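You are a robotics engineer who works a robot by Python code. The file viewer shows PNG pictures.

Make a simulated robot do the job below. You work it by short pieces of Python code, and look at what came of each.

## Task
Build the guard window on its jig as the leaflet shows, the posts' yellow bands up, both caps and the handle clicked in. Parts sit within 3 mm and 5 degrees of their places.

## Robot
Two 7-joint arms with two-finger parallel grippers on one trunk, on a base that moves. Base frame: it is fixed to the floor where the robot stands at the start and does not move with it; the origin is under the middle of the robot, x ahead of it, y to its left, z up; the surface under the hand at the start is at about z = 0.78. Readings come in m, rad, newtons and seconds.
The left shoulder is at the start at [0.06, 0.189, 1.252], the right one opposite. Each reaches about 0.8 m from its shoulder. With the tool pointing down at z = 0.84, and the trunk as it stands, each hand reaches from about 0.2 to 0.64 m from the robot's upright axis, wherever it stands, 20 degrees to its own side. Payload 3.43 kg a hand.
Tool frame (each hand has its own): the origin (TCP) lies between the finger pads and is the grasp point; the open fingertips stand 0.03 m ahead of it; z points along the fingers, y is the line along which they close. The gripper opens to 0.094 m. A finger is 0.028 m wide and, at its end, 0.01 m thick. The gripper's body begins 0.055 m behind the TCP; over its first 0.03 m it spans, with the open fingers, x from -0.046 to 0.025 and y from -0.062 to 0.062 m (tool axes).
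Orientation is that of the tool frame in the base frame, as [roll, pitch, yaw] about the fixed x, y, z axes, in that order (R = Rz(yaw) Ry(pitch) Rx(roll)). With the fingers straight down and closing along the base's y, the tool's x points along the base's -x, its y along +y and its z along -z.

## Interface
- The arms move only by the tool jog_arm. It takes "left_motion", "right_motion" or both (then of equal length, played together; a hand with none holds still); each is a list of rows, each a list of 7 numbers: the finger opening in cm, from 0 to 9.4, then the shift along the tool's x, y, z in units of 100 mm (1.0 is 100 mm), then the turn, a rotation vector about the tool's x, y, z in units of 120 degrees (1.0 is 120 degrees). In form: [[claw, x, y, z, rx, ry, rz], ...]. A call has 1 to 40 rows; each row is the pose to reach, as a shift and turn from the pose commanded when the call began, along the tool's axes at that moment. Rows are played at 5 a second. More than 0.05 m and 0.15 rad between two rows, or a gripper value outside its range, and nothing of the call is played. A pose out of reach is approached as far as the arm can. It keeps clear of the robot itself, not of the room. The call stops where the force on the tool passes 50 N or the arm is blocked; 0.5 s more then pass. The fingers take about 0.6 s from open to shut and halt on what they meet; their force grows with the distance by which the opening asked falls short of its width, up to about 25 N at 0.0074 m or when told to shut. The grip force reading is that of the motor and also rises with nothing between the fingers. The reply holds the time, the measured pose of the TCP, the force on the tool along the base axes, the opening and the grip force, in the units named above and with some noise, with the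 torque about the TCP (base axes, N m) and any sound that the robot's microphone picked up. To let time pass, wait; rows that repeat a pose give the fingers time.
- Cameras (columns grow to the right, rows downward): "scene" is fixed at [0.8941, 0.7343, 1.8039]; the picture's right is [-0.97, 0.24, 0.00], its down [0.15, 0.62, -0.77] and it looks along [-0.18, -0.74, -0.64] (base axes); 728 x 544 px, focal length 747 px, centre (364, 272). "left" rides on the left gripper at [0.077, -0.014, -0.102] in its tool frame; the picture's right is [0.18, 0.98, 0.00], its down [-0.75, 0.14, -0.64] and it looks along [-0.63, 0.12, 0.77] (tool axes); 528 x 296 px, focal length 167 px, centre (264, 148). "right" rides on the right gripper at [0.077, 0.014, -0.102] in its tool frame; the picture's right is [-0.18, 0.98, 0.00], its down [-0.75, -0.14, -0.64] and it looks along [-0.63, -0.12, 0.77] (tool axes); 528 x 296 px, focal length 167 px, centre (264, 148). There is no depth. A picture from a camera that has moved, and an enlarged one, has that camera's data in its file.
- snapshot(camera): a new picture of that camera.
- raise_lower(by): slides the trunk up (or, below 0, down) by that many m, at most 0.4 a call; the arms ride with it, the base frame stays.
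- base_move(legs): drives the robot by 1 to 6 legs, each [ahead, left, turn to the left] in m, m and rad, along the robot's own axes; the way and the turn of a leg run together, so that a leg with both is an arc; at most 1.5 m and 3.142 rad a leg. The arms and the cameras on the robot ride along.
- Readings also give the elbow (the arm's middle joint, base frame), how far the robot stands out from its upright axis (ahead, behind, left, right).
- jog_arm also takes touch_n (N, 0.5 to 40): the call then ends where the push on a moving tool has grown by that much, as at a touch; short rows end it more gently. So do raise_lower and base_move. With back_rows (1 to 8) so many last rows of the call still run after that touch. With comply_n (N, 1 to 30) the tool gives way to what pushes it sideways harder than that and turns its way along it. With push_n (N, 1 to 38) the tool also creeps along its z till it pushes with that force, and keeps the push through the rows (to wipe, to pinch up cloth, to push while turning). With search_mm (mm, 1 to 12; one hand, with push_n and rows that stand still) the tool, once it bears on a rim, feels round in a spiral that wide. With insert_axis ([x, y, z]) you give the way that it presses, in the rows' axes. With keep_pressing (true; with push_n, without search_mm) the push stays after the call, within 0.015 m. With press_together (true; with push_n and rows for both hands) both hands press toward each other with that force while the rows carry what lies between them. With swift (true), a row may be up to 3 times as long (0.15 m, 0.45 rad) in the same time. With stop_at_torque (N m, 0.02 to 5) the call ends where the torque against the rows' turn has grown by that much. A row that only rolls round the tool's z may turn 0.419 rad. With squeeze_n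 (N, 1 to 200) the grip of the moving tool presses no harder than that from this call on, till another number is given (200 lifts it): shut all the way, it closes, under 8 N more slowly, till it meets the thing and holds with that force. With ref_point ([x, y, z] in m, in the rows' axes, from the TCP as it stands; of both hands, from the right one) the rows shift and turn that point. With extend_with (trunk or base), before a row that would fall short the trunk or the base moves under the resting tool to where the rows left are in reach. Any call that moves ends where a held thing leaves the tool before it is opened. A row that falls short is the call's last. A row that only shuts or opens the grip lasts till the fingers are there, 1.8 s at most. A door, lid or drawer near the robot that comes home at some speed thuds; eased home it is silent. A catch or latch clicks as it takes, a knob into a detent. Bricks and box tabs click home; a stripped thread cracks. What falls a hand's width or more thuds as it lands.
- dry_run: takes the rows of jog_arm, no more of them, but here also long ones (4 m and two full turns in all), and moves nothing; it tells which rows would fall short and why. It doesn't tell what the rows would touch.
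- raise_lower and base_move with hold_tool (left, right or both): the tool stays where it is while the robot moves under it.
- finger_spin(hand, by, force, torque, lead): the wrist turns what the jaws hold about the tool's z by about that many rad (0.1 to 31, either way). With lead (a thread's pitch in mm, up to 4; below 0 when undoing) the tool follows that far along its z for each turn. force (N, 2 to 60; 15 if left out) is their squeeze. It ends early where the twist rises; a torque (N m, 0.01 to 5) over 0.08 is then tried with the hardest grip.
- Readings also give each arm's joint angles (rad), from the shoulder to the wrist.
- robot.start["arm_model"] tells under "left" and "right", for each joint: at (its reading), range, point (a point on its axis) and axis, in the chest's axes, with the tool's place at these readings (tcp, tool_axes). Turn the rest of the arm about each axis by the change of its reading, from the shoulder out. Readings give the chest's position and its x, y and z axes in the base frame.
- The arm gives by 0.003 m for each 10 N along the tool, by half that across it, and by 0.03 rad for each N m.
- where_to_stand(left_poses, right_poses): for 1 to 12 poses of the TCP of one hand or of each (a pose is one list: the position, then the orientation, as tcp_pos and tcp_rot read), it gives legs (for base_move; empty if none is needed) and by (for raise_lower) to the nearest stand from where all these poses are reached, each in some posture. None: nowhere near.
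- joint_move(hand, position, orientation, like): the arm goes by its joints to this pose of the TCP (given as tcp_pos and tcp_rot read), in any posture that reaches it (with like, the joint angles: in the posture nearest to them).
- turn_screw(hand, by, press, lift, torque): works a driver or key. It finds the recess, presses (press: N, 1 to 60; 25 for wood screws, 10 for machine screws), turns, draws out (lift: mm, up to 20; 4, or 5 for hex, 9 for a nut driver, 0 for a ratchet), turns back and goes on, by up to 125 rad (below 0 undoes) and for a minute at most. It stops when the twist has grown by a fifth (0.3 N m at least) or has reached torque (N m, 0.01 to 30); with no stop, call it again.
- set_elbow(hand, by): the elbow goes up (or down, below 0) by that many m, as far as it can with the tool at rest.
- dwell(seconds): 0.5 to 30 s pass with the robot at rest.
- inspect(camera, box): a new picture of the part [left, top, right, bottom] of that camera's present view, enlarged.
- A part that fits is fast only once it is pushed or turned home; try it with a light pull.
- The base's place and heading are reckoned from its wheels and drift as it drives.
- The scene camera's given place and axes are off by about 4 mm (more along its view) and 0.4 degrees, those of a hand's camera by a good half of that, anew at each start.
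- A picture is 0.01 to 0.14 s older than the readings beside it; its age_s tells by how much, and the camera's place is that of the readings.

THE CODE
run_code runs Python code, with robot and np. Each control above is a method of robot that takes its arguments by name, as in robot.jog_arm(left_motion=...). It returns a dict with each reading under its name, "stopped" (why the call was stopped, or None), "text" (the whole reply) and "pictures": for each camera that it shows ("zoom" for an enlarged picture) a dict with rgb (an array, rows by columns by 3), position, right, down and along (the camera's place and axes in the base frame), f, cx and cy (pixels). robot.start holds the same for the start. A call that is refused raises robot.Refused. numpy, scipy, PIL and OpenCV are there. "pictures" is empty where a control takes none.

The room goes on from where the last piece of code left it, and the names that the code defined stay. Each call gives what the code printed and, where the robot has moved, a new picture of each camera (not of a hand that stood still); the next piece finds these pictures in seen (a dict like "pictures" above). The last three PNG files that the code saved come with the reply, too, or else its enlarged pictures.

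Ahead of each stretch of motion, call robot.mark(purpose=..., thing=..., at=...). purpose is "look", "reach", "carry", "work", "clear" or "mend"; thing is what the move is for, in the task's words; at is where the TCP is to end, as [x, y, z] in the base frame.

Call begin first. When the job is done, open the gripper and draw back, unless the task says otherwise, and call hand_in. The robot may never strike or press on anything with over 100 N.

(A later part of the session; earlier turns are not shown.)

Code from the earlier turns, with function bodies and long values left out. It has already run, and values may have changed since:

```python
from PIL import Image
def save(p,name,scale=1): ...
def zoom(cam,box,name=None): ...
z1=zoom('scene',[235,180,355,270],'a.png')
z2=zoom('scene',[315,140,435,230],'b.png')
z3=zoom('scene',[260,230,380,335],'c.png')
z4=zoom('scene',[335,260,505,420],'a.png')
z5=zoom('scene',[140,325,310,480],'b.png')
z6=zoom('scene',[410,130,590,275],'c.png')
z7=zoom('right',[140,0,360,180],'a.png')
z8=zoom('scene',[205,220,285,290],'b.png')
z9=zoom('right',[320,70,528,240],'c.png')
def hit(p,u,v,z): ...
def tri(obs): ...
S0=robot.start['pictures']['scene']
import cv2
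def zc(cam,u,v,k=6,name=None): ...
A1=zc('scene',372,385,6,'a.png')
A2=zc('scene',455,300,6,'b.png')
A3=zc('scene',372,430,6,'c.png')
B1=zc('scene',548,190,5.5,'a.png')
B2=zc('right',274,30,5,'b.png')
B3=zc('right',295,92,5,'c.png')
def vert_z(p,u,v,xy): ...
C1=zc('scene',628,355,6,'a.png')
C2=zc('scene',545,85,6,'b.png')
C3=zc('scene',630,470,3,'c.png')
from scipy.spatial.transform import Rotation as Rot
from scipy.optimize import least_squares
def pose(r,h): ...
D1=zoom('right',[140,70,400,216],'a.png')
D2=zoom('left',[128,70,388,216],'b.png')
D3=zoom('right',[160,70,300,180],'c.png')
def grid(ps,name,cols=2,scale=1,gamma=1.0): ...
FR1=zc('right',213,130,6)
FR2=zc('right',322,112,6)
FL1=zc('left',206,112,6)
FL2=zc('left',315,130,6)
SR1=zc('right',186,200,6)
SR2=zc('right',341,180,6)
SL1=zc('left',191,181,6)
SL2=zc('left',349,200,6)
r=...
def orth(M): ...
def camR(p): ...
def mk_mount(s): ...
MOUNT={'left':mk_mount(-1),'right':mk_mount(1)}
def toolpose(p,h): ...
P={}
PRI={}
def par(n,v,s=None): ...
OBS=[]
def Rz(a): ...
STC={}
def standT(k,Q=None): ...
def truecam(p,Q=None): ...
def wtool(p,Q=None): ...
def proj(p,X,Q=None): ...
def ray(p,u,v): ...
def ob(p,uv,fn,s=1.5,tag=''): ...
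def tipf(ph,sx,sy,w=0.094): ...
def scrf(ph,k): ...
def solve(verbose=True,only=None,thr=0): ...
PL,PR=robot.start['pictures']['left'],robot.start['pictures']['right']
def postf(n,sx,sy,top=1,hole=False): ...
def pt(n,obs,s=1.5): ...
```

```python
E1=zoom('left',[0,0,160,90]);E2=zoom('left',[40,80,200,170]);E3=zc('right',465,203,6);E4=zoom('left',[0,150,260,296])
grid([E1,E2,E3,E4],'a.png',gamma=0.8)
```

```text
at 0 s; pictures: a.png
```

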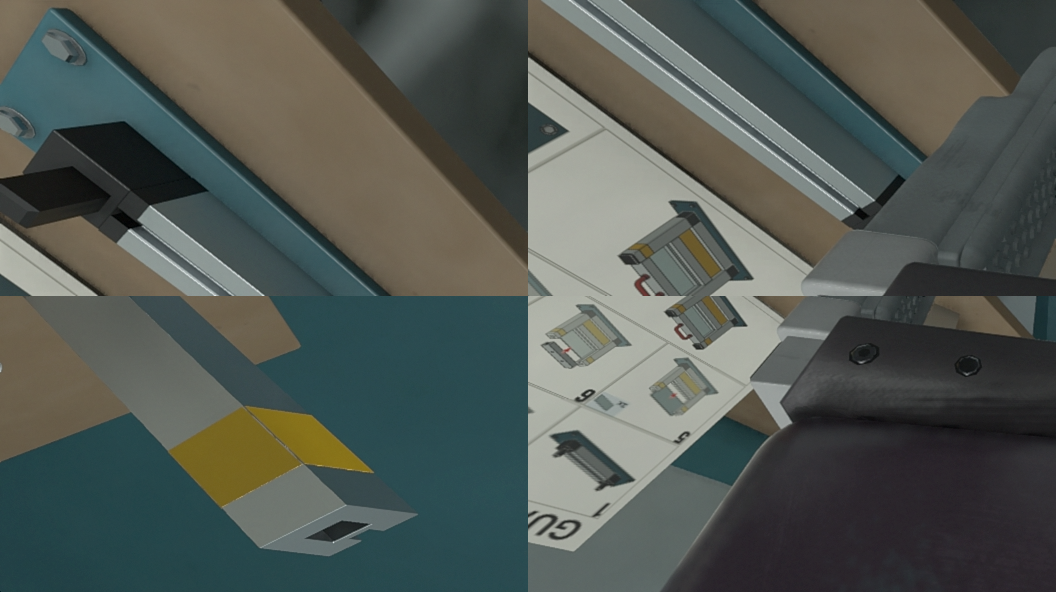

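```python
for p in (E1,E2,E4): p['cam']='left';p['stand']=0
E3['cam']='right';E3['stand']=0
par('jig',[0.54,-0.21,0.68]); par('jd',[0.115,0.008,0.048,0.0075,0.04,0.088,0.02,0.005],0.02) # L, plate h, top h, peg half, peg h, rail half len, half width, groove half
def J(a,b,z,Q=None):
    Q=Q or P; j=Q['jig']; return np.array([j[0],j[1],Q['zt'][0]])+Rz(j[2])@np.array([a,b,z],float)
def jf(expr):
    code=compile(expr,'e','eval')
    def f(Q):
        L,hp,ht,pw,ph,rl,w,g=Q['jd']; return J(*eval(code,dict(L=L,hp=hp,ht=ht,pw=pw,ph=ph,rl=rl,w=w,g=g,Q=Q)),Q)
    return f
def jo(p,lst,s=1.5):
    for uv,e in lst: ob(p,uv,jf(e),s,e)
jo(A2,[((446,202),'-L-w,w,ht'),((439,278),'-L-w,w,hp'),((385,268),'-rl,w,ht'),((281,219),'-rl,-w,ht'),((378,344),'-rl,w,hp'),((372,231),'-L+pw,pw,ht'),((398,206),'-L-pw,pw,ht'),((332,212),'-L+pw,-pw,ht'),((382,156),'-L+pw,pw,ht+ph'),((406,131),'-L-pw,pw,ht+ph'),((339,137),'-L+pw,-pw,ht+ph'),((319,237),'-rl,-g,ht'),((347,250),'-rl,g,ht')])
jo(A1,[((536,126),'rl,w,ht'),((532,204),'rl,w,hp'),((518,143),'L-w,w,ht'),((458,207),'L+w,w,ht'),((457,283),'L+w,w,hp'),((481,55),'L-pw,pw,ht+ph'),((405,66),'L+pw,-pw,ht+ph'),((495,104),'rl,g,ht')])
jo(E1,[((55,129),'-L-w,w,ht'),((125,122),'-L-w,w,hp'),((151,206),'-rl,w,ht'),((208,192),'-rl,w,hp'),((116,243),'-rl,-w,ht'),((131,190),'-L+w,w,ht')])
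jo(E2,[((877-528,204),'rl,w,ht'),((841-528,222),'rl,-w,ht'),((901-528,175),'rl,w,hp')])
ob(E1,(59,48),lambda Q:Q['boltRF'],2,'bolt')
for uv,s in [((345,210),(-1,1)),((260,251),(-1,-1)),((418,218),(1,1)),((330,260),(1,-1))]: ob(E3,uv,postf('pL',*s),tag='pL3')
solve(thr=2)
def toJ(X): j=P['jig']; return Rz(-j[2])@(np.array(X)-[j[0],j[1],P['zt'][0]])
zt=P['zt'][0]
for n,(p,u,v,z) in dict(tabBL=(S0,8,398,0),tabFR=(S0,603,226,0),tabF=(S0,350,544,0),tabBR=(D3,36,222,0),leafFL=(S0,300,360,0),leafFR=(S0,438,253,0),leafBL=(S0,233,315,0),leafBR=(D3,322,234,0),
  toprail1=(z8,301,408,0),toprail1t=(z8,292,325,0.04),toprail2t=(z8,205,260,0.04),cap1=(D3,262,227,0.03),cap2=(D3,135,195,0.03),
  mid1=(D3,152,45,0.04),mid2=(D3,134,77,0.04),mid3=(D3,333,162,0.04),mid4=(D3,313,184,0.04),midS1=(z6,260,162,0.04),midS2=(z6,208,142,0.04),midS3=(z6,101,308,0.04),midS3b=(z6,101,345,0.0),
  yb=(z5,280,515,0.005),gb=(z5,175,440,0.005)).items():
    X=hit(p,u,v,zt+z); print(n,X,toJ(X))
for n in ('pL','pR'): print(n,toJ([*P[n][:2],zt]),np.degrees(P[n][2]-P['jig'][2]))
print('robot',toJ([0,0,0]))
X,e=tri([(S0,231,213),(E4,573-528,550-296)]);print('leaf top left',X,toJ(X),e)
print('leg',toJ(hit(C3,117,235,0.01)),toJ(hit(D2,264,77,0.01)))
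```

```text
scene [-0.0006  0.0051 -0.0036 -0.0073  0.0027  0.0042] +- [0.0014 0.0018 0.0021 0.0013 0.0009 0.001 ]
left [-0.0003  0.0011  0.0006  0.0029 -0.002  -0.0005] +- [0.0002 0.0004 0.0006 0.0018 0.0014 0.0009]
right [-0.0016  0.0007 -0.0005 -0.0057  0.0006  0.0034] +- [0.0002 0.0004 0.0006 0.0013 0.0012 0.0008]
tip [0.0138 0.03   0.0007] +- [0.0001 0.0005 0.0002]
scr [ 0.0241  0.0217  0.0395 -0.0637] +- [0.0005 0.0003 0.0005 0.0006]
zt [0.7803] +- [0.001]
post [0.0197 0.199  0.0085] +- [0.0001 0.0007 0.0001]
pR [ 0.182  -0.481   0.8465] +- [0.0003 0.0002 0.005 ]
pL [0.7007 0.0018 1.1837] +- [0.0007 0.0006 0.0059]
h1 [ 0.4001 -0.4162  0.7951] +- [0.0008 0.0008 0.0012]
h2 [ 0.3786 -0.389   0.7941] +- [0.0008 0.0007 0.0012]
h3 [ 0.2854 -0.4653  0.7954] +- [0.0007 0.0007 0.0013]
boltRF [ 0.3993 -0.2864  0.7936] +- [0.0006 0.0006 0.0009]
jig [ 0.5502 -0.2032  0.693 ] +- [0.0005 0.0008 0.0015]
jd [0.1204 0.0105 0.0446 0.0078 0.0329 0.0999 0.0191 0.0052] +- [0.0003 0.001  0.001  0.0001 0.0004 0.0002 0.0002 0.0003]
[('-L-w,w,hp', [-2.2, -0.5]), ('-rl,w,hp', [-2.4, -0.5]), ('L-w,w,ht', [13.6, -14.3]), ('L+w,w,hp', [-1.7, 2.1]), ('L-pw,pw,ht+ph', [-0.1, 2.3]), ('-L-w,w,ht', [-2.1, 1.1]), ('-L+w,w,ht', [15.6, 13.8]), ('rl,w,ht', [-1.9, -2.9]), ('rl,w,hp', [-2.3, -0.2]), ('bolt', [-1.8, -2.6])]
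tabBL [ 1.2979 -0.2472  0.7803] [ 0.5471 -0.5115  0.    ]
tabFR [ 0.0395 -0.4504  0.7803] [-0.5508  0.1361  0.    ]
tabF [0.7766 0.1707 0.7803] [0.4131 0.143  0.    ]
tabBR [ 0.4565 -0.9507  0.7803] [-0.5496 -0.5152  0.    ]
leafFL [ 0.7821 -0.2111  0.7803] [ 0.1734 -0.1542  0.    ]
leafFR [ 0.4342 -0.4491  0.7803] [-0.2463 -0.1151  0.    ]
leafBL [ 0.889  -0.3625  0.7803] [ 0.1589 -0.339   0.    ]
leafBR [ 0.5444 -0.603   0.7803] [-0.2598 -0.3039  0.    ]
toprail1 [ 0.8663 -0.4905  0.7803] [ 0.0597 -0.423   0.    ]
toprail1t [ 0.8658 -0.477   0.8203] [ 0.0679 -0.4123  0.04  ]
toprail2t [ 0.8854 -0.5102  0.8203] [ 0.0617 -0.4503  0.04  ]
cap1 [ 0.4928 -0.6617  0.8103] [-0.337  -0.3161  0.03  ]
cap2 [ 0.4203 -0.7848  0.8103] [-0.4715 -0.3644  0.03  ]
mid1 [ 0.2666 -0.6825  0.8203] [-0.5243 -0.1875  0.04  ]
mid2 [ 0.29   -0.7117  0.8203] [-0.525  -0.2249  0.04  ]
mid3 [ 0.4121 -0.5575  0.8203] [-0.3326 -0.1844  0.04  ]
mid4 [ 0.4355 -0.5845  0.8203] [-0.3318 -0.2201  0.04  ]
midS1 [ 0.2761 -0.6727  0.8203] [-0.5108 -0.1861  0.04  ]
midS2 [ 0.3005 -0.7033  0.8203] [-0.5116 -0.2251  0.04  ]
midS3 [ 0.4238 -0.5457  0.8203] [-0.316  -0.1828  0.04  ]
midS3b [ 0.4164 -0.5614  0.7803] [-0.3317 -0.1901  0.    ]
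yb [ 0.9795 -0.0062  0.7853] [ 0.4562 -0.1227  0.005 ]
gb [ 1.0238 -0.0598  0.7853] [ 0.4561 -0.1922  0.005 ]
pL [0.2468 0.0615 0.    ] 28.112437232723106
pR [-0.4607  0.0215  0.    ] 8.793284586695284
robot [-0.2934  0.5078 -0.7803]
leaf top left [ 0.8656 -0.332   1.0446] [ 0.1604 -0.3006  0.2644] [array([-0.1,  0.5]), array([-1.3,  0.7])]
leg [-0.4912  0.0855 -0.7703] [ 0.4937  0.0784 -0.7703]
at 0 s; pictures: none, as the robot has not moved
```

```python
OBS[:]=[o for o in OBS if o[4] not in ('L-w,w,ht','-L+w,w,ht')]
solve(False)
STAND=0
def zoom(cam,box,name=None):
    r=robot.inspect(camera=cam,box=[float(x) for x in box])
    p=r['pictures']['zoom'];p['cam']=cam;p['stand']=STAND
    if name: save(p,name)
    return p
def snap(cam):
    p=robot.snapshot(camera=cam)['pictures'][cam];p['cam']=cam;p['stand']=STAND;return p
G1=zc('scene',195,437,6);G2=zc('scene',262,372,6);G3=zc('scene',452,200,6);G4=zc('scene',480,240,6)
grid([G1],'a.png',1,1.5,0.7);grid([G2],'b.png',1,1.5,0.7);grid([G3,G4],'c.png',2,1,0.8)
```

```text
at 0 s; pictures: a.png, b.png, c.png
```

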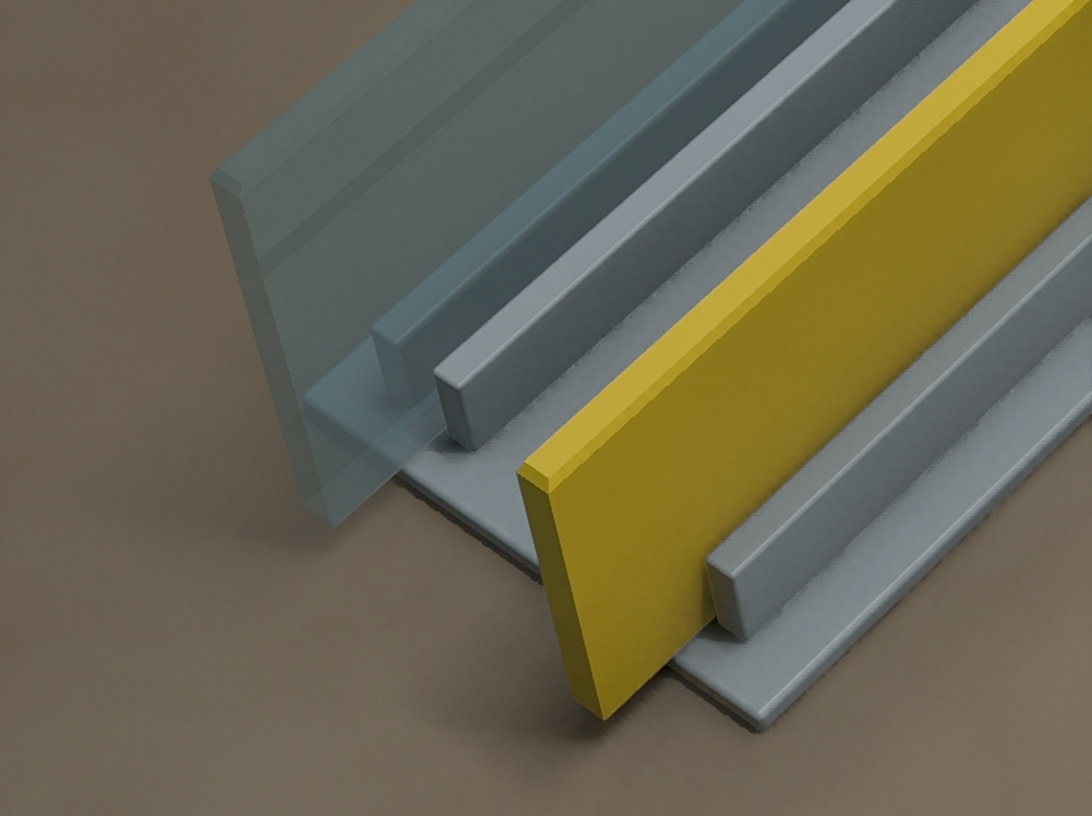

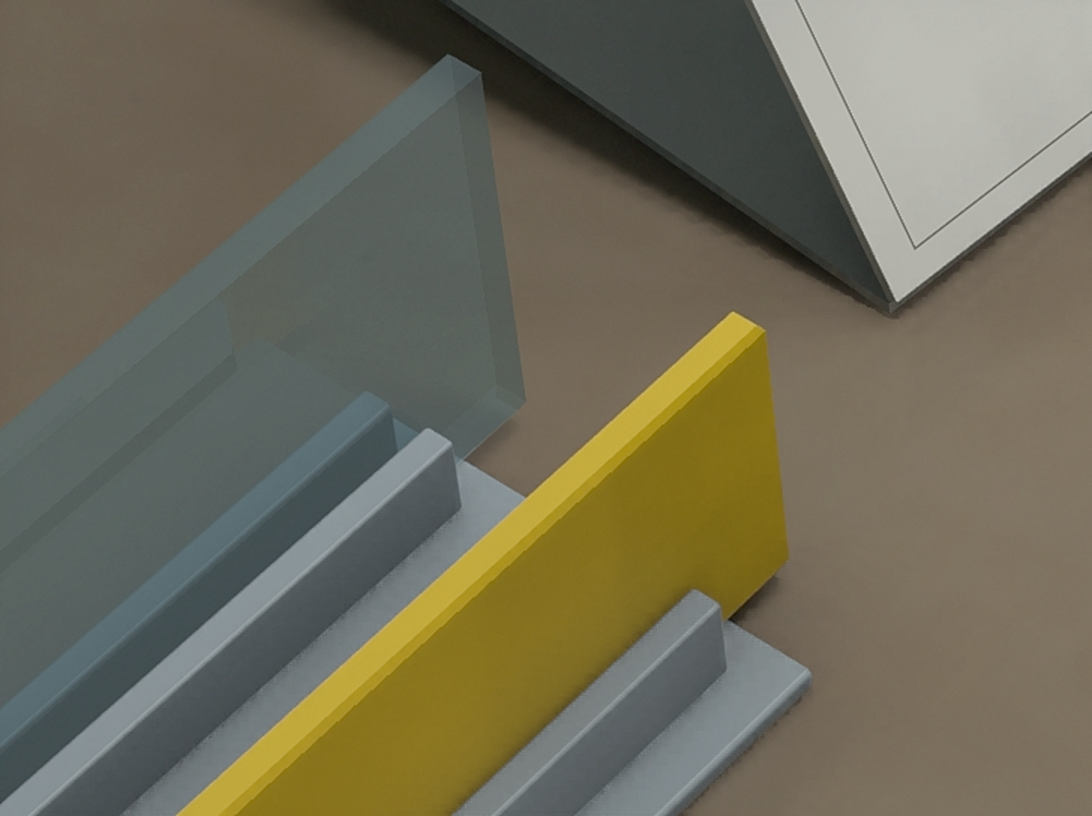

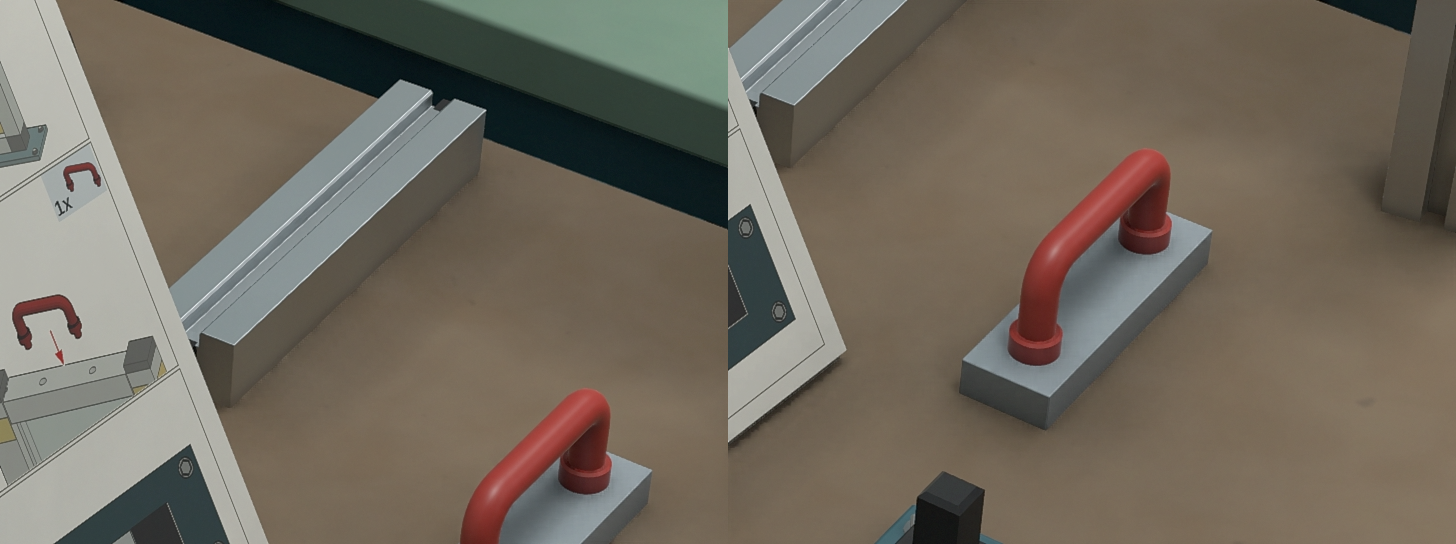

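```python
def boxf(n,sx,sy,sz,dz=0,dy=0):
    def f(Q):
        a=Q[n];d=Q[n+'d']; return np.array([a[0],a[1],Q['zt'][0]+d[3]+sz*d[2]+dz])+Rz(a[2])@[sx*d[0],sy*(d[1]+dy),0]
    return f
par('yel',[0.9,-0.07,0.69]);par('yeld',[0.105,0.004,0.07,0.004],[0.01,0.002,0.02,0.001])
par('gla',[0.94,-0.12,0.69]);par('glad',[0.105,0.004,0.09,0.004],[0.01,0.002,0.02,0.001])
par('mid',[0.35,-0.63,0.69]);par('midd',[0.099,0.02,0.034,0.0],[0.01,0.002,0.02,0.0001])
k=1/1.5
ob(G1,(517*k,474*k),boxf('yel',1,-1,1,-0.003));ob(G1,(550*k,493*k),boxf('yel',1,1,1,-0.003));ob(G1,(606*k,720*k),boxf('yel',1,1,0))
ob(G2,(766*k,336*k),boxf('yel',-1,1,1,-0.003));ob(G2,(788*k,559*k),boxf('yel',-1,1,0))
ob(G1,(210*k,180*k),boxf('gla',1,-1,1,-0.003));ob(G1,(242*k,197*k),boxf('gla',1,1,1,-0.003));ob(G1,(333*k,526*k),boxf('gla',1,1,0))
ob(G2,(483*k,79*k),boxf('gla',-1,1,1,-0.003));ob(G2,(526*k,401*k),boxf('gla',-1,1,0))
ob(G3,(234,346),boxf('mid',1,1,1));ob(G3,(231,405),boxf('mid',1,1,0));ob(G3,(486,110),boxf('mid',-1,1,1));ob(G3,(401,79),boxf('mid',-1,-1,1));ob(G3,(479,169),boxf('mid',-1,1,0))
ob(FR1,(517,147),boxf('mid',1,1,1));ob(FR1,(471,199),boxf('mid',1,-1,1));ob(D3,(152,45),boxf('mid',-1,1,1));ob(D3,(134,77),boxf('mid',-1,-1,1))
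solve(thr=2.5)
for n in ('yel','gla','mid'): print(n,toJ([*P[n][:2],zt]),np.degrees(P[n][2]-P['jig'][2]))
# planar reach model
AM=robot.start['arm_model']['left'];pts=np.array(AM['point']);q0=np.array(AM['at'])
def pl(v): return np.hypot(v[0],v[1]),v[2]
l1=np.hypot(*pl(pts[2]-pts[1]));l2=np.hypot(*pl(pts[3]-pts[2]));l3=np.hypot(*pl(pts[5]-pts[3]))
o1=np.arctan2(*pl(pts[2]-pts[1]))-q0[1];o2=np.arctan2(*pl(pts[3]-pts[2]))-q0[1:3].sum();o3=np.arctan2(*pl(pts[5]-pts[3]))-q0[1:4].sum()
print(l1,l2,l3,o1,o2,o3)
a,b,c=np.meshgrid(np.linspace(-0.27,2.66,120),np.linspace(-0.41,1.61,80),np.linspace(0.08,2.52,100))
ok=(np.pi-a-b-c<0.92)&(np.pi-a-b-c>-1.9)
rr=(l1*np.sin(a+o1)+l2*np.sin(a+b+o2)+l3*np.sin(a+b+c+o3))[ok];zz=(l1*np.cos(a+o1)+l2*np.cos(a+b+o2)+l3*np.cos(a+b+c+o3))[ok]-0.205+1.252
for z in np.arange(0.76,1.22,0.04):
    m=abs(zz-z)<0.003; print(round(z,2),rr[m].min().round(3),rr[m].max().round(3))
```

```text
scene [-0.0008  0.0045 -0.0039 -0.0077  0.0028  0.0043] +- [0.0013 0.0017 0.002  0.0012 0.0008 0.0009]
left [-0.0003  0.0011  0.0005  0.0028 -0.002  -0.0004] +- [0.0002 0.0004 0.0006 0.0017 0.0013 0.0009]
right [-0.0016  0.0007 -0.0006 -0.0054  0.0002  0.0035] +- [0.0002 0.0004 0.0006 0.0012 0.0011 0.0007]
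tip [0.0138 0.03   0.0008] +- [0.0001 0.0005 0.0002]
scr [ 0.0241  0.0217  0.0396 -0.0638] +- [0.0005 0.0002 0.0004 0.0006]
zt [0.7802] +- [0.0009]
post [0.0197 0.199  0.0085] +- [0.0001 0.0006 0.0001]
pR [ 0.182  -0.481   0.8463] +- [0.0003 0.0002 0.005 ]
pL [0.7008 0.0017 1.1835] +- [0.0007 0.0006 0.0059]
h1 [ 0.4001 -0.4162  0.7949] +- [0.0008 0.0008 0.0012]
h2 [ 0.3786 -0.389   0.7939] +- [0.0008 0.0007 0.0012]
h3 [ 0.2854 -0.4653  0.7952] +- [0.0007 0.0007 0.0013]
boltRF [ 0.3993 -0.2864  0.7935] +- [0.0006 0.0006 0.0009]
jig [ 0.5504 -0.203   0.6917] +- [0.0005 0.0008 0.0014]
jd [0.1198 0.0112 0.0451 0.0078 0.0327 0.0999 0.0197 0.0053] +- [0.0003 0.001  0.0009 0.0001 0.0004 0.0002 0.0002 0.0003]
yel [ 0.8993 -0.0783  0.6914] +- [0.0011 0.0012 0.0027]
yeld [0.107  0.004  0.0683 0.004 ] +- [0.0003 0.0003 0.0007 0.001 ]
gla [ 0.9439 -0.1325  0.6889] +- [0.0012 0.0013 0.0028]
glad [0.1072 0.004  0.096  0.004 ] +- [0.0003 0.0003 0.0007 0.001 ]
mid [ 0.356  -0.6396  0.7162] +- [0.0005 0.0006 0.003 ]
midd [0.0986 0.0196 0.0287 0.    ] +- [0.0004 0.0003 0.0006 0.0001]
[]
yel [ 0.3482 -0.1264  0.0001] -0.017040231816438444
gla [ 0.348  -0.1966  0.0001] -0.15705030592025096
mid [-0.4282 -0.2122  0.0001] 1.4052393894575137
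0.15875937767577702 0.1624189028407716 0.27275179192811916 -0.0008039952196095546 0.21361027621183926 -0.12867952955807116
0.76 -0.337 0.521
0.8 -0.349 0.538
0.84 -0.355 0.549
0.88 -0.356 0.555
0.92 -0.351 0.556
0.96 -0.132 0.553
1.0 -0.098 0.543
1.04 -0.08 0.529
1.08 0.145 0.508
1.12 0.166 0.478
1.16 0.179 0.439
1.2 0.182 0.376
at 0 s; pictures: none, as the robot has not moved
```

```python
LAST=robot.start
def brief(r,hs=('left','right')):
    print('t',r.get('time_s'),'stopped:',r['stopped'])
    for h in hs: print(' ',h,r[h+'_tcp_pos'],r[h+'_tcp_rot'],'F',r[h+'_wrist_force'],'M',r[h+'_moment'],'w',r[h+'_width'],r[h+'_finger_force'],'q',r[h+'_joint angles'])
    skip=('left_','right_','time_s','trunk travel','robot x','stands out','chest ')
    print('  ',' | '.join(l for l in r['text'].splitlines() if not l.startswith(skip)))
def leg_to(cur,goal):
    th=(goal[2]-cur[2]+np.pi)%(2*np.pi)-np.pi; d=Rz(-cur[2])[:2,:2]@(np.array(goal[:2])-cur[:2])
    if abs(th)>1e-4:
        V=np.array([[np.sin(th),-(1-np.cos(th))],[1-np.cos(th),np.sin(th)]])/th; d=np.linalg.solve(V,d)
    return [float(d[0]),float(d[1]),float(th)]
JY=P['jig'][2]
g=J(-0.03,0.33,0); goal=[g[0],g[1],JY-np.pi/2]
leg=leg_to(np.array(LAST['robot x, y, heading']),goal); print(goal,leg)
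end=g*[1,1,0]+Rz(goal[2])@[0.393,0.128,1.046]
robot.mark(purpose='reach',thing='left post',at=end.tolist())
LAST=robot.base_move(legs=[leg]); print(LAST['text']); STAND=1
```

```text
[np.float64(0.31683599509213656), np.float64(0.03197901747856757), np.float64(-0.8791339506919598)] [0.28112672100777175, 0.16818307244485547, -0.8801339506919597]
time_s: 3.1
left_tcp_pos: [0.6683, -0.1916, 1.0466]
left_tcp_rot: [3.14, -0.001, 2.269]
left_wrist_force: [0.5, 0.5, -0.4]
left_moment: [0.0, -0.01, 0.02]
left_width: 0.0939
left_finger_force: 0.1
left_joint angles: [-0.176, 0.368, 0.443, 1.911, 0.0, 0.421, 0.178]
left_elbow: [0.5936, -0.0661, 1.4856]
right_tcp_pos: [0.0867, -0.4771, 1.0999]
right_tcp_rot: [3.14, -0.002, 2.27]
right_wrist_force: [0.4, -0.5, -0.6]
right_moment: [0.04, 0.0, -0.01]
right_width: 0.0939
right_finger_force: 0.1
right_joint angles: [1.049, 0.316, 0.34, 1.873, -0.002, 0.614, -1.049]
right_elbow: [0.1521, -0.3043, 1.5089]
trunk travel left (down, up): [-0.824, 0.166]
robot x, y, heading: [0.3144, 0.0282, -0.873]
stands out: [0.442, 0.245, 0.267, 0.562]
chest position: [0.3155, 0.0242, 1.2527]
chest axes: [[0.6432, -0.7657, -0.0015], [0.7657, 0.6432, 0.001], [0.0002, -0.0018, 1.0]]
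at 3 s; pictures: scene, right, left
```

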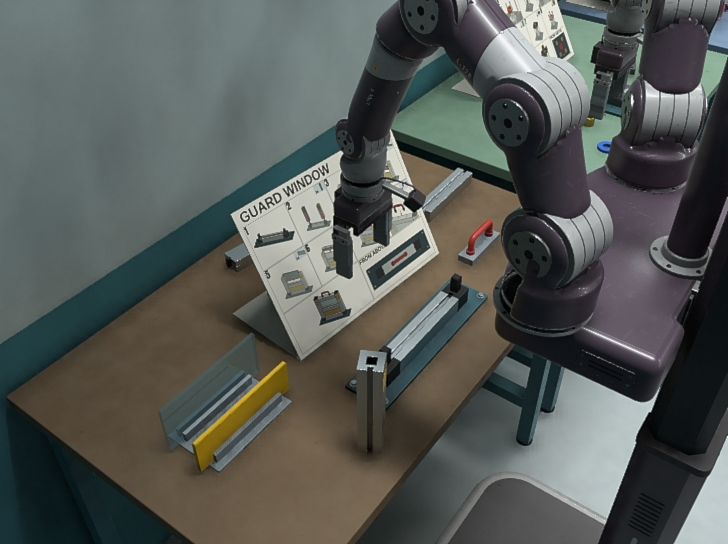

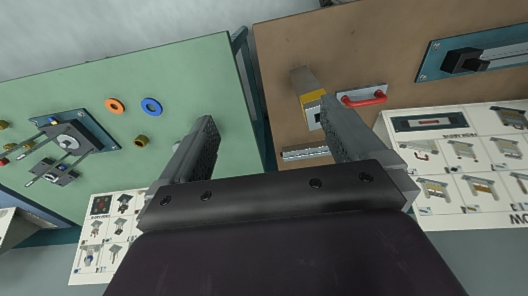

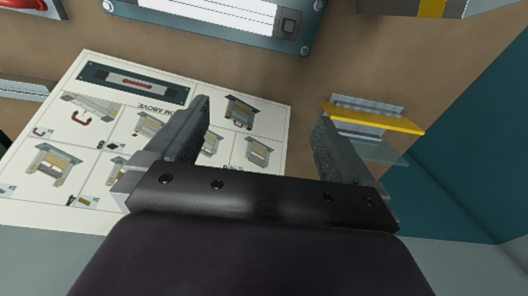

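```python
STC[1]=np.array([0.3144,0.0282,0]);par('st1',[0,0,0],[0.01,0.01,0.02])
def zat(cam,X,k=6,name=None):
    p=snap(cam);u,v=proj(p,X);return zc(cam,u,v,k,name)
H1=zat('left',J(0.12,0,0.055),4);H2=zat('right',J(-0.12,0,0.055),5);H3=zat('left',J(0.40,-0.13,0.06),3.5);H4=zat('right',J(-0.46,0.02,0.15),4)
H5=zat('scene',np.array(LAST['left_tcp_pos'])+[0,0,0.02],6,'b.png')
grid([H1,H2,H3,H4],'a.png',2,1.5,0.6)
H6=zoom('scene',[470,200,728,420],'c.png')
```

```text
at 3 s; pictures: b.png, a.png, c.png
```

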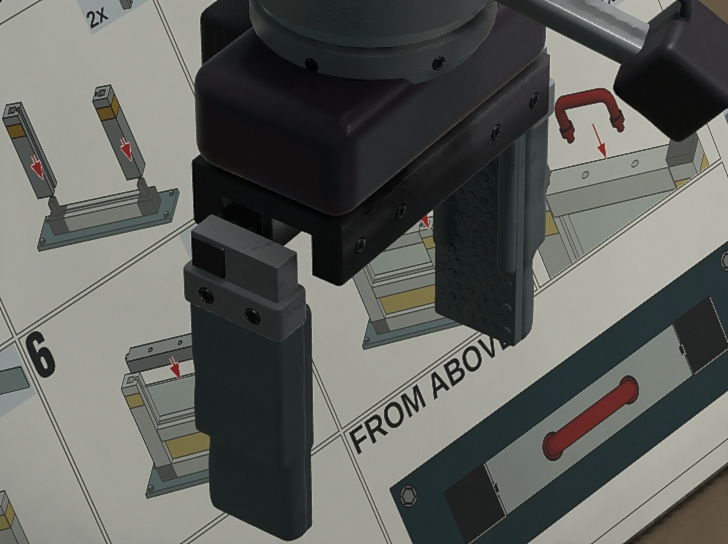

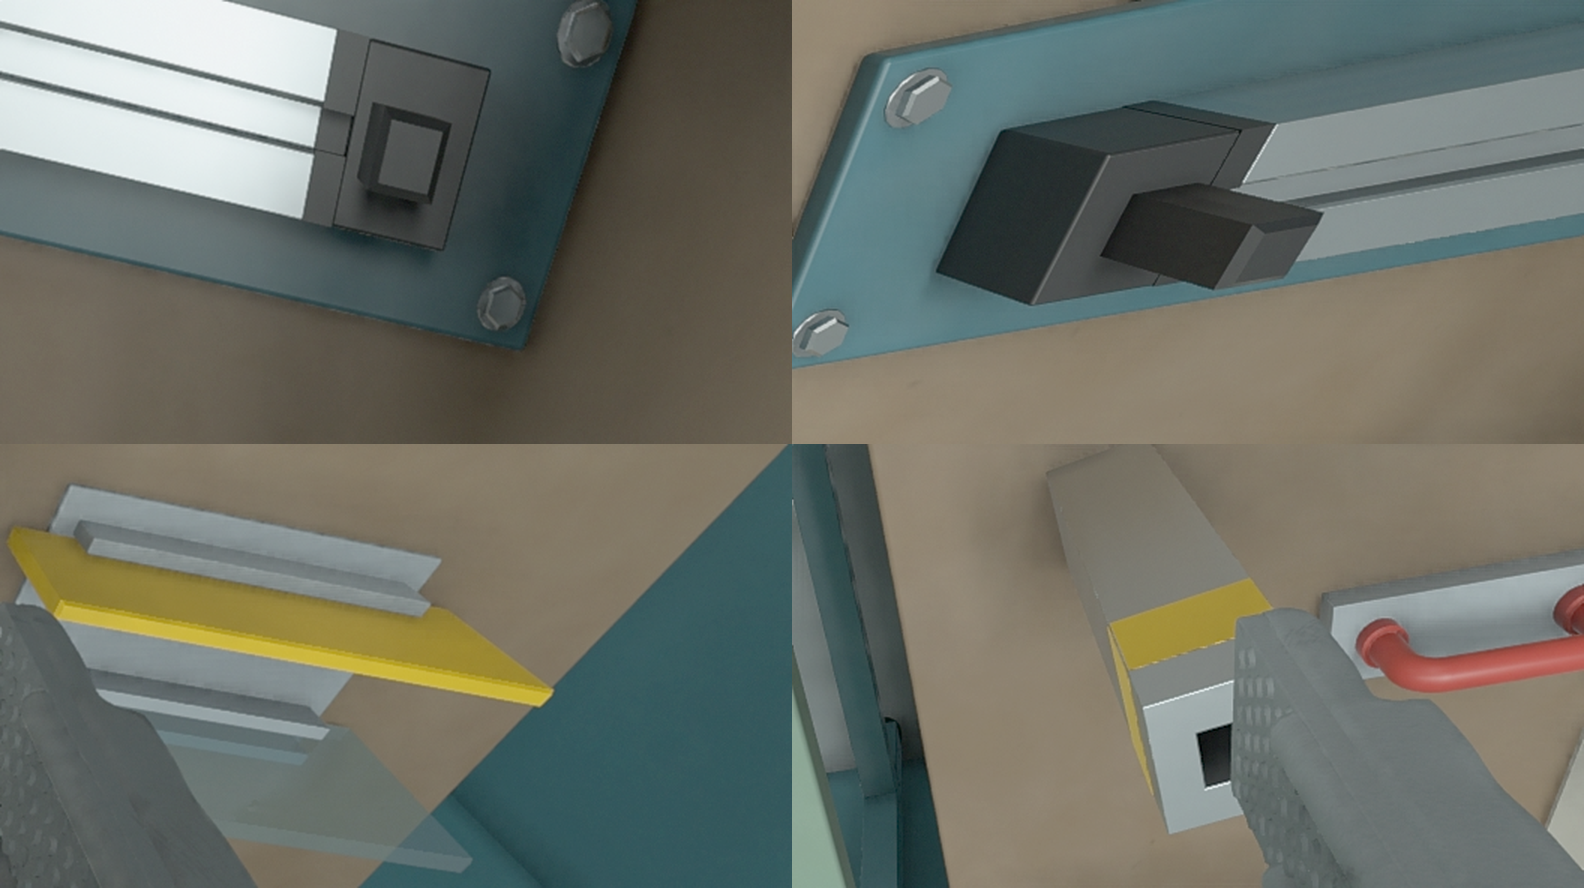

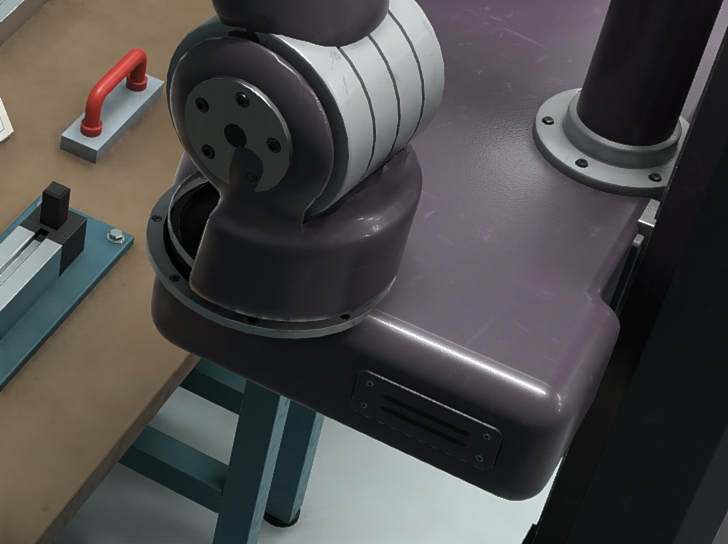

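```python
def g2(u,v,s=1.5,w=528,h=296): return ((u/s)%w,(v/s)%h)
PL1=snap('left');PR1=snap('right')
jo(H1,[(g2(*uv),e) for uv,e in [((337,30),'rl,w,ht'),((302,217),'rl,-w,ht'),((491,69),'L+w,w,ht'),((444,250),'L+w,-w,ht'),((451,121),'L+pw,pw,ht+ph'),((433,204),'L+pw,-pw,ht+ph'),((373,102),'L-pw,pw,ht'),((358,176),'L-pw,-pw,ht')]],1)
jo(H2,[(g2(*uv),e) for uv,e in [((1108,155),'-L-w,w,ht'),((1032,305),'-L-w,-w,ht'),((1002,131),'-L-w,w,hp'),((936,271),'-L-w,-w,hp'),((1276,125),'-rl,w,ht'),((1135,195),'-L-pw,pw,ht'),((1102,255),'-L-pw,-pw,ht'),((1198,183),'-L+pw,pw,ht'),((1254,224),'-L-pw,pw,ht+ph'),((1215,289),'-L-pw,-pw,ht+ph'),((1323,212),'-L+pw,pw,ht+ph')]],1)
ob(H2,g2(927,100),lambda Q:Q['boltRF'],1.5,'bolt')
ob(H3,g2(16,529),boxf('yel',-1,1,0),2,'y');ob(H3,g2(62,600),boxf('yel',-1,1,1,-0.003),1.5,'y');ob(H3,g2(553,689),boxf('yel',1,1,1,-0.003),1.5,'y')
ob(H4,g2(1143,709),postf('pR',-1,1),1,'p');ob(H4,g2(1169,833),postf('pR',-1,-1),1,'p');ob(H4,g2(1047,473),postf('pR',-1,1,0),1,'p');ob(H4,g2(1197,733),postf('pR',-1,1,hole=True),1,'p');ob(H4,g2(1206,788),postf('pR',-1,-1,hole=True),1,'p')
for uv,k_ in [((361,245),2),((401,211),1),((496,131),-1),((534,100),-2)]: ob(H5,uv,scrf(PL1,k_),1.5,'scr')
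ob(H5,(436,310),tipf(PL1,-1,-1),2,'tip');ob(H5,(515,346),tipf(PL1,1,-1),2,'tip');ob(H5,(313,527),tipf(PL1,1,1),2,'tip')
solve(thr=2)
for h,p in (('left',PL1),('right',PR1)):
    t,R=toolpose(p,h);print(h,t,Rot.from_matrix(R).as_euler('xyz'),R.T@(np.array(LAST[h+'_tcp_pos'])-t),toJ(wtool(p)[0]))
# trunk underside
c=np.array(LAST['chest position']);ax=np.array(LAST['chest axes'])
for uv in [(520,500),(175,347),(150,300),(150,215)]:
    o,d=ray(H6,*uv);t=(0.265-(o-c)@ax[1])/(d@ax[1]);print(uv,ax@(o+t*d-c))
```

```text
scene [-0.0002  0.005  -0.0036 -0.0074  0.0025  0.0041] +- [0.0008 0.0011 0.0012 0.0008 0.0006 0.0007]
left [-0.0002  0.0011  0.0009  0.0036 -0.0033  0.0003] +- [0.0001 0.0003 0.0005 0.001  0.0008 0.0006]
right [-0.0017  0.0008 -0.0002 -0.0049  0.0013  0.0033] +- [0.0001 0.0003 0.0005 0.0009 0.0007 0.0005]
tip [0.0138 0.03   0.0007] +- [0.0001 0.0005 0.0001]
scr [ 0.0241  0.0216  0.0393 -0.0637] +- [0.0003 0.0001 0.0002 0.0005]
zt [0.7806] +- [0.0008]
post [0.0197 0.1987 0.0085] +- [0.0001 0.0005 0.0001]
pR [ 0.1821 -0.4809  0.8467] +- [0.0002 0.0002 0.0046]
pL [0.7006 0.0019 1.1837] +- [0.0004 0.0005 0.0058]
h1 [ 0.4    -0.416   0.7951] +- [0.0007 0.0007 0.0012]
h2 [ 0.3785 -0.3888  0.794 ] +- [0.0007 0.0007 0.0011]
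h3 [ 0.2854 -0.4651  0.7954] +- [0.0006 0.0007 0.0012]
boltRF [ 0.3992 -0.2861  0.7941] +- [0.0004 0.0004 0.0007]
jig [ 0.5499 -0.2039  0.6937] +- [0.0003 0.0003 0.001 ]
jd [0.1201 0.0097 0.0438 0.0078 0.0329 0.1    0.0196 0.0052] +- [0.0001 0.0005 0.0005 0.0001 0.0002 0.0002 0.0001 0.0003]
yel [ 0.899  -0.077   0.6921] +- [0.0006 0.0006 0.0023]
yeld [0.1068 0.0039 0.0685 0.005 ] +- [0.0002 0.0003 0.0006 0.0007]
gla [ 0.9436 -0.1321  0.6894] +- [0.0007 0.0012 0.0027]
glad [0.1071 0.004  0.0959 0.004 ] +- [0.0003 0.0003 0.0007 0.001 ]
mid [ 0.3561 -0.6393  0.7173] +- [0.0004 0.0006 0.0029]
midd [0.0986 0.0195 0.0286 0.    ] +- [0.0004 0.0003 0.0006 0.0001]
st1 [-0.002  -0.0003 -0.0002] +- [0.0004 0.0002 0.001 ]
[('boltRF', [0.7, 2.1]), ('L+w,w,hp', [-0.4, 2.5]), ('rl,w,ht', [-1.3, -3.2]), ('', [-0.0, 2.0]), ('', [-2.0, -0.4]), ('y', [-0.9, -2.3]), ('tip', [-0.4, -2.1])]
left [ 0.6671 -0.1915  1.046 ] [ 3.1396 -0.0022  2.269 ] [-0.0009  0.0008 -0.0006] [ 0.0962 -0.0644  0.2654]
right [ 0.0864 -0.4781  1.1003] [ 3.1399 -0.0015  2.27  ] [0.0006 0.0009 0.0004] [-0.5335  0.0867  0.3197]
(520, 500) [-0.1072  0.265  -0.1218]
(175, 347) [ 0.0715  0.265  -0.1272]
(150, 300) [ 0.0888  0.265  -0.1037]
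(150, 215) [ 0.0955  0.265  -0.0497]
at 3 s; pictures: none, as the robot has not moved
```

```python
FLIP=np.diag([1.,-1,-1])
def RJ(phi): return Rz(P['jig'][2]+np.radians(phi))@FLIP
def cur(h): return wtool(snap(h))
def showT(t,R):
    M=Rz(-P['jig'][2])@R
    return 'J %s phi %.2f zlean(a,b) mrad %s'%(toJ(t),np.degrees(np.arctan2(M[1,0],M[0,0])),np.round(M[:2,2]*1000,1))
OPEN={'left':9.4,'right':9.4}; PHI={'left':90.,'right':90.}; READ=[]
def curphi(h,R):
    M=Rz(-P['jig'][2])@R; a=np.degrees(np.arctan2(M[1,0],M[0,0])); return PHI[h]+(a-PHI[h]+180)%360-180
def dense(h,wps,blend):
    t0,R0=cur(h); ph0=curphi(h,R0)
    W=[np.r_[toJ(t0),ph0,OPEN[h]]]
    for w in wps:
        w=list(w)+[None]*(5-len(w)); W.append(np.array([W[-1][i] if w[i] is None else w[i] for i in range(5)],float))
    pts=[W[0]]
    for i in range(1,len(W)-1):
        la=np.linalg.norm((W[i]-W[i-1])[:3]);lb=np.linalg.norm((W[i+1]-W[i])[:3])
        bl=blend[i-1] if np.ndim(blend) else blend
        fa=min(bl/max(la,1e-6),0.5);fb=min(bl/max(lb,1e-6),0.5)
        A=W[i]+(W[i-1]-W[i])*fa;B=W[i]+(W[i+1]-W[i])*fb
        for s in np.linspace(0,1,20): pts.append((1-s)**2*A+2*s*(1-s)*W[i]+s*s*B)
    pts.append(W[-1]); return t0,R0,ph0,np.array(pts)
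def plan(h,wps,step=0.04,rstep=0.135,blend=0.04,n=None,lean=None):
    t0,R0,ph0,pts=dense(h,wps,blend)
    d=np.diff(pts,axis=0); c=np.maximum(np.linalg.norm(d[:,:3],axis=1)/step,np.radians(abs(d[:,3]))/rstep)+1e-9; S=np.r_[0,np.cumsum(c)]
    def prof(n):
        v=np.minimum(1,np.minimum(np.arange(1,n+1),np.arange(n,0,-1))/2.5); return v
    if n is None:
        n=1
        while prof(n).sum()<S[-1]: n+=1
    v=prof(n); ss=np.cumsum(v)/v.sum()*S[-1]
    e0=Rot.from_matrix(R0@RJ(ph0).T).as_rotvec()
    e1=np.zeros(3) if lean is None else (e0 if isinstance(lean,str) else Rz(P['jig'][2])@np.array([lean[1],-lean[0],0]))
    rows=[]
    for s in ss:
        w=np.array([np.interp(s,S,pts[:,i]) for i in range(5)]); f=s/S[-1]
        R=Rot.from_rotvec(e0*(1-f)+e1*f).as_matrix()@RJ(w[3])
        rv=Rot.from_matrix(R0.T@R).as_rotvec()
        rows.append([float(np.clip(w[4],0,9.4)),*(R0.T@(J(*w[:3])-t0)*10).tolist(),*(rv/np.radians(120)).tolist()])
    return rows,pts[-1]
def odo(X): Rs,ts=standT(STAND); return (Rs.T@(X-ts)).tolist()
def mark(purpose,thing,abz): robot.mark(purpose=purpose,thing=thing,at=odo(J(*abz[:3])))
def after(r,hs):
    global LAST; LAST=r; brief(r,hs)
    for h in hs:
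        p=snap(h);t,R=wtool(p);PHI[h]=curphi(h,R);print('  ',h,showT(t,R))
        t,R=toolpose(p,h);READ.append((h,R.T@(np.array(r[h+'_tcp_pos'])-t),Rot.from_matrix(R.T@pose(r,h)[1]).as_rotvec()))
def go(h,wps,dry=False,step=0.04,rstep=0.135,blend=0.04,lean=None,tail=(),head=(),**kw):
    rows,end=plan(h,wps,step,rstep,blend,lean=lean)
    rows=[[o,0,0,0,0,0,0] for o in head]+rows+[[o]+rows[-1][1:] for o in tail]
    if dry: print(len(rows),robot.dry_run(**{h+'_motion':rows})['text']);return
    r=robot.jog_arm(**{h+'_motion':rows},**kw); OPEN[h]=rows[-1][0];PHI[h]=end[3]; print(len(rows),'rows');after(r,[h]);return r
def grip(h,o,**kw):
    r=robot.jog_arm(**{h+'_motion':[[o,0,0,0,0,0,0]]},**kw);OPEN[h]=o;after(r,[h]);return r
def objJ(n): return (*toJ([*P[n][:2],0])[:2],np.degrees(P[n][2]-P['jig'][2]))
a,b,ph=objJ('pL');print(a,b,ph)
mark('reach','left post',(a,b,0.175))
go('left',[(a,b,0.255,ph,7.5)])
K1=zat('left',J(a,b,0.2),3);grid([K1],'a.png',1,2,0.8)
```

```text
0.24739674969723924 0.061870707010079205 28.07494922702209
10 rows
t 6.2 stopped: None
  left [0.704, 0.006, 1.0345] [-3.14, 0.003, 1.187] F [0.7, 0.0, 0.0] M [0.02, -0.01, 0.01] w 0.0751 0.1 q [0.435, 0.136, 0.609, 2.258, 0.019, 0.138, -1.536]
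   left joints allow a turn about the tool's z of: [1.396, -5.411]
   left J [0.2487 0.066  0.2533] phi 28.18 zlean(a,b) mrad [-2.9  2. ]
at 6 s; pictures: scene, left, a.png
```

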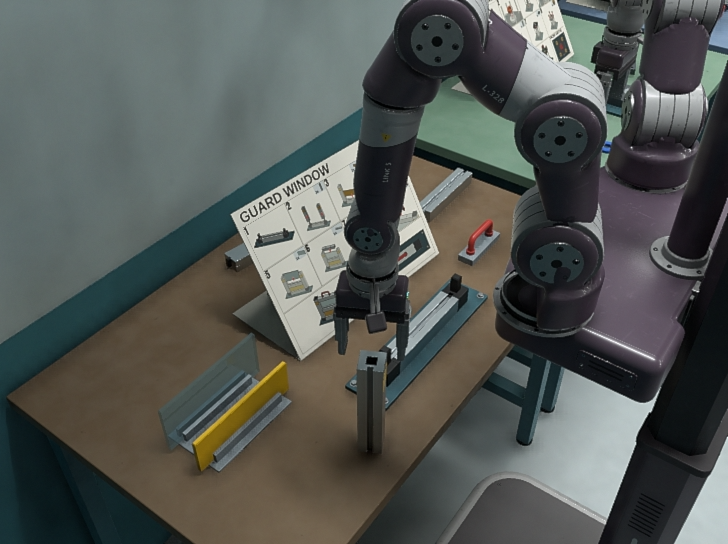

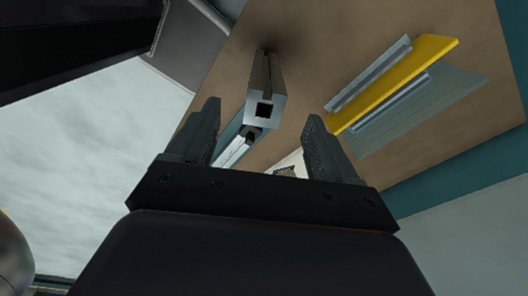

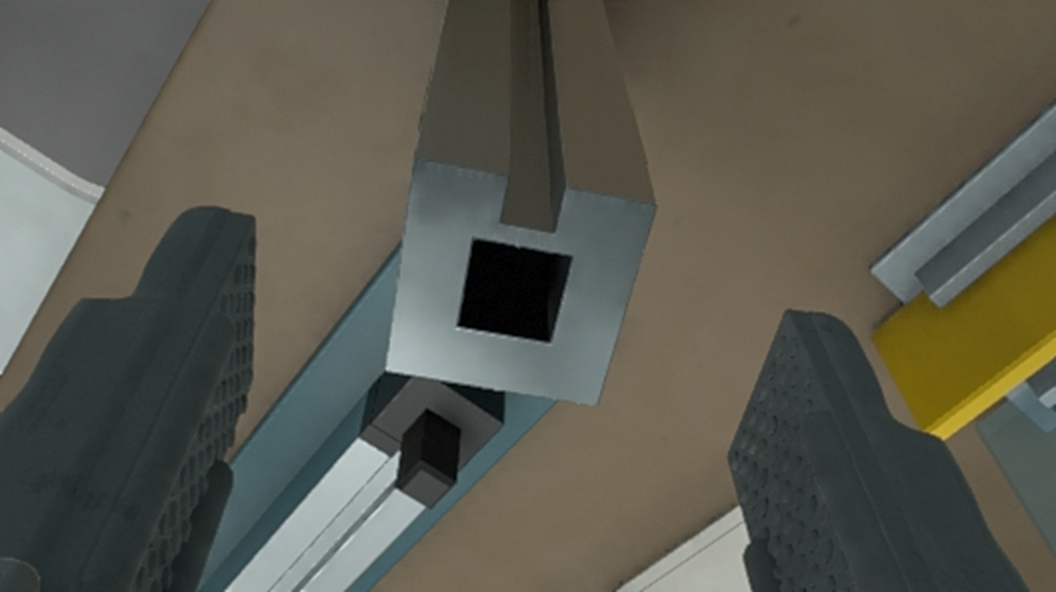

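```python
for uv,s in [((416,159),(1,1)),((655,206),(1,-1)),((597,405),(-1,-1)),((386,371),(-1,1))]: ob(K1,g2(*uv,2),postf('pL',*s),0.8,'K')
for uv,s in [((472,238),(1,1)),((572,255),(1,-1)),((551,343),(-1,-1)),((457,326),(-1,1))]: ob(K1,g2(*uv,2),postf('pL',*s,hole=True),0.8,'Kh')
jo(K1,[(g2(360,438,2),'rl,w,ht'),(g2(503,424,2),'L+w,-w,ht'),(g2(427,409,2),'L+pw,pw,ht')],0.8)
solve(thr=1.8)
for uv in [(507,177),(567,188),(555,232),(500,222)]:
    X=hit(K1,*g2(*uv,2),P['zt'][0]+P['post'][1]);print(Rz(-P['pL'][2])@(X-[*P['pL'][:2],0]))
print(objJ('pL'),showT(*cur('left')))
```

```text
scene [ 0.0005  0.0026 -0.0053 -0.0089  0.0017  0.0048] +- [0.0009 0.0011 0.001  0.0008 0.0006 0.0007]
left [-0.0001  0.0015  0.0003  0.0064 -0.0012 -0.0011] +- [0.0001 0.0003 0.0005 0.0009 0.0007 0.0006]
right [-0.0018  0.001  -0.0008 -0.0043  0.0003  0.0031] +- [0.0001 0.0003 0.0005 0.0009 0.0007 0.0005]
tip [0.0139 0.0301 0.0009] +- [0.0001 0.0005 0.0001]
scr [ 0.025   0.0213  0.0389 -0.0647] +- [0.0003 0.0001 0.0002 0.0005]
zt [0.7797] +- [0.0008]
post [0.0197 0.1993 0.0085] +- [0.0001 0.0005 0.0001]
pR [ 0.1818 -0.481   0.8424] +- [0.0002 0.0002 0.0047]
pL [0.7002 0.0011 1.1776] +- [0.0003 0.0004 0.0041]
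h1 [ 0.4    -0.4164  0.7946] +- [0.0007 0.0007 0.0012]
h2 [ 0.3784 -0.3891  0.7936] +- [0.0007 0.0007 0.0011]
h3 [ 0.2852 -0.4655  0.7947] +- [0.0006 0.0007 0.0012]
boltRF [ 0.3992 -0.2863  0.7939] +- [0.0004 0.0004 0.0007]
jig [ 0.5501 -0.2041  0.6939] +- [0.0003 0.0003 0.001 ]
jd [0.1202 0.0103 0.0445 0.0078 0.033  0.1001 0.0196 0.0052] +- [0.0001 0.0005 0.0005 0.0001 0.0002 0.0002 0.0001 0.0003]
yel [ 0.8996 -0.0775  0.6911] +- [0.0005 0.0006 0.0023]
yeld [0.1069 0.0039 0.0688 0.0055] +- [0.0002 0.0003 0.0006 0.0007]
gla [ 0.9443 -0.1332  0.6883] +- [0.0006 0.0012 0.0027]
glad [0.1073 0.004  0.0963 0.004 ] +- [0.0003 0.0003 0.0007 0.001 ]
mid [ 0.3561 -0.64    0.7168] +- [0.0004 0.0006 0.0029]
midd [0.0986 0.0196 0.0287 0.    ] +- [0.0004 0.0003 0.0006 0.0001]
st1 [-0.0005 -0.0003 -0.0037] +- [0.0003 0.0002 0.0008]
[('', [-3.2, 1.9]), ('', [-2.0, 0.8]), ('', [-2.8, 1.2]), ('', [2.1, -0.9]), ('', [-0.8, 2.7]), ('', [-1.5, 2.2]), ('pL', [2.2, 0.2]), ('pL', [2.0, -0.2]), ('', [2.2, -2.6]), ('boltRF', [0.8, 2.6]), ('L+w,w,hp', [-0.5, 3.1]), ('rl,w,ht', [-2.5, -2.5]), ('rl,w,hp', [-2.7, 0.2]), ('pL3', [-1.8, 0.4]), ('', [-0.2, 2.1]), ('y', [-1.2, -2.3]), ('scr', [-1.3, -3.0]), ('scr', [-1.0, -2.2]), ('tip', [-3.8, 0.8]), ('tip', [-3.1, 0.2]), ('tip', [-4.5, -2.1]), ('L+w,-w,ht', [2.4, 1.2])]
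[0.0195 0.005  0.979 ]
[ 0.0196 -0.0048  0.979 ]
[ 0.012  -0.0045  0.979 ]
[0.012  0.0047 0.979 ]
(np.float64(0.24661803443787658), np.float64(0.061833828779413), np.float64(27.714187135993882)) J [0.249  0.0642 0.2542] phi 27.97 zlean(a,b) mrad [-2.9  2. ]
at 6 s; pictures: none, as the robot has not moved
```

```python
a,b,ph=objJ('pL')
go('left',[(a,b,0.175,ph,6.0)],step=0.03)
K2=zat('scene',J(a,b,0.2),6,'a.png');PK2=snap('left')
K3=zat('left',J(a,b,0.16),2.5);grid([K3],'b.png',1,2,0.8)
```

```text
5 rows
t 7.8 stopped: None
  left [0.7008, 0.0014, 0.956] [3.141, 0.0, 1.177] F [0.0, -0.4, -0.7] M [0.01, -0.01, 0.0] w 0.0591 0.1 q [0.412, 0.192, 1.002, 1.943, -0.007, 0.005, -1.497]
   left joints allow a turn about the tool's z of: [4.363, -6.283]
   left J [0.2463 0.0605 0.1768] phi 27.41 zlean(a,b) mrad [1.7 0.1]
at 8 s; pictures: scene, left, a.png, b.png
```

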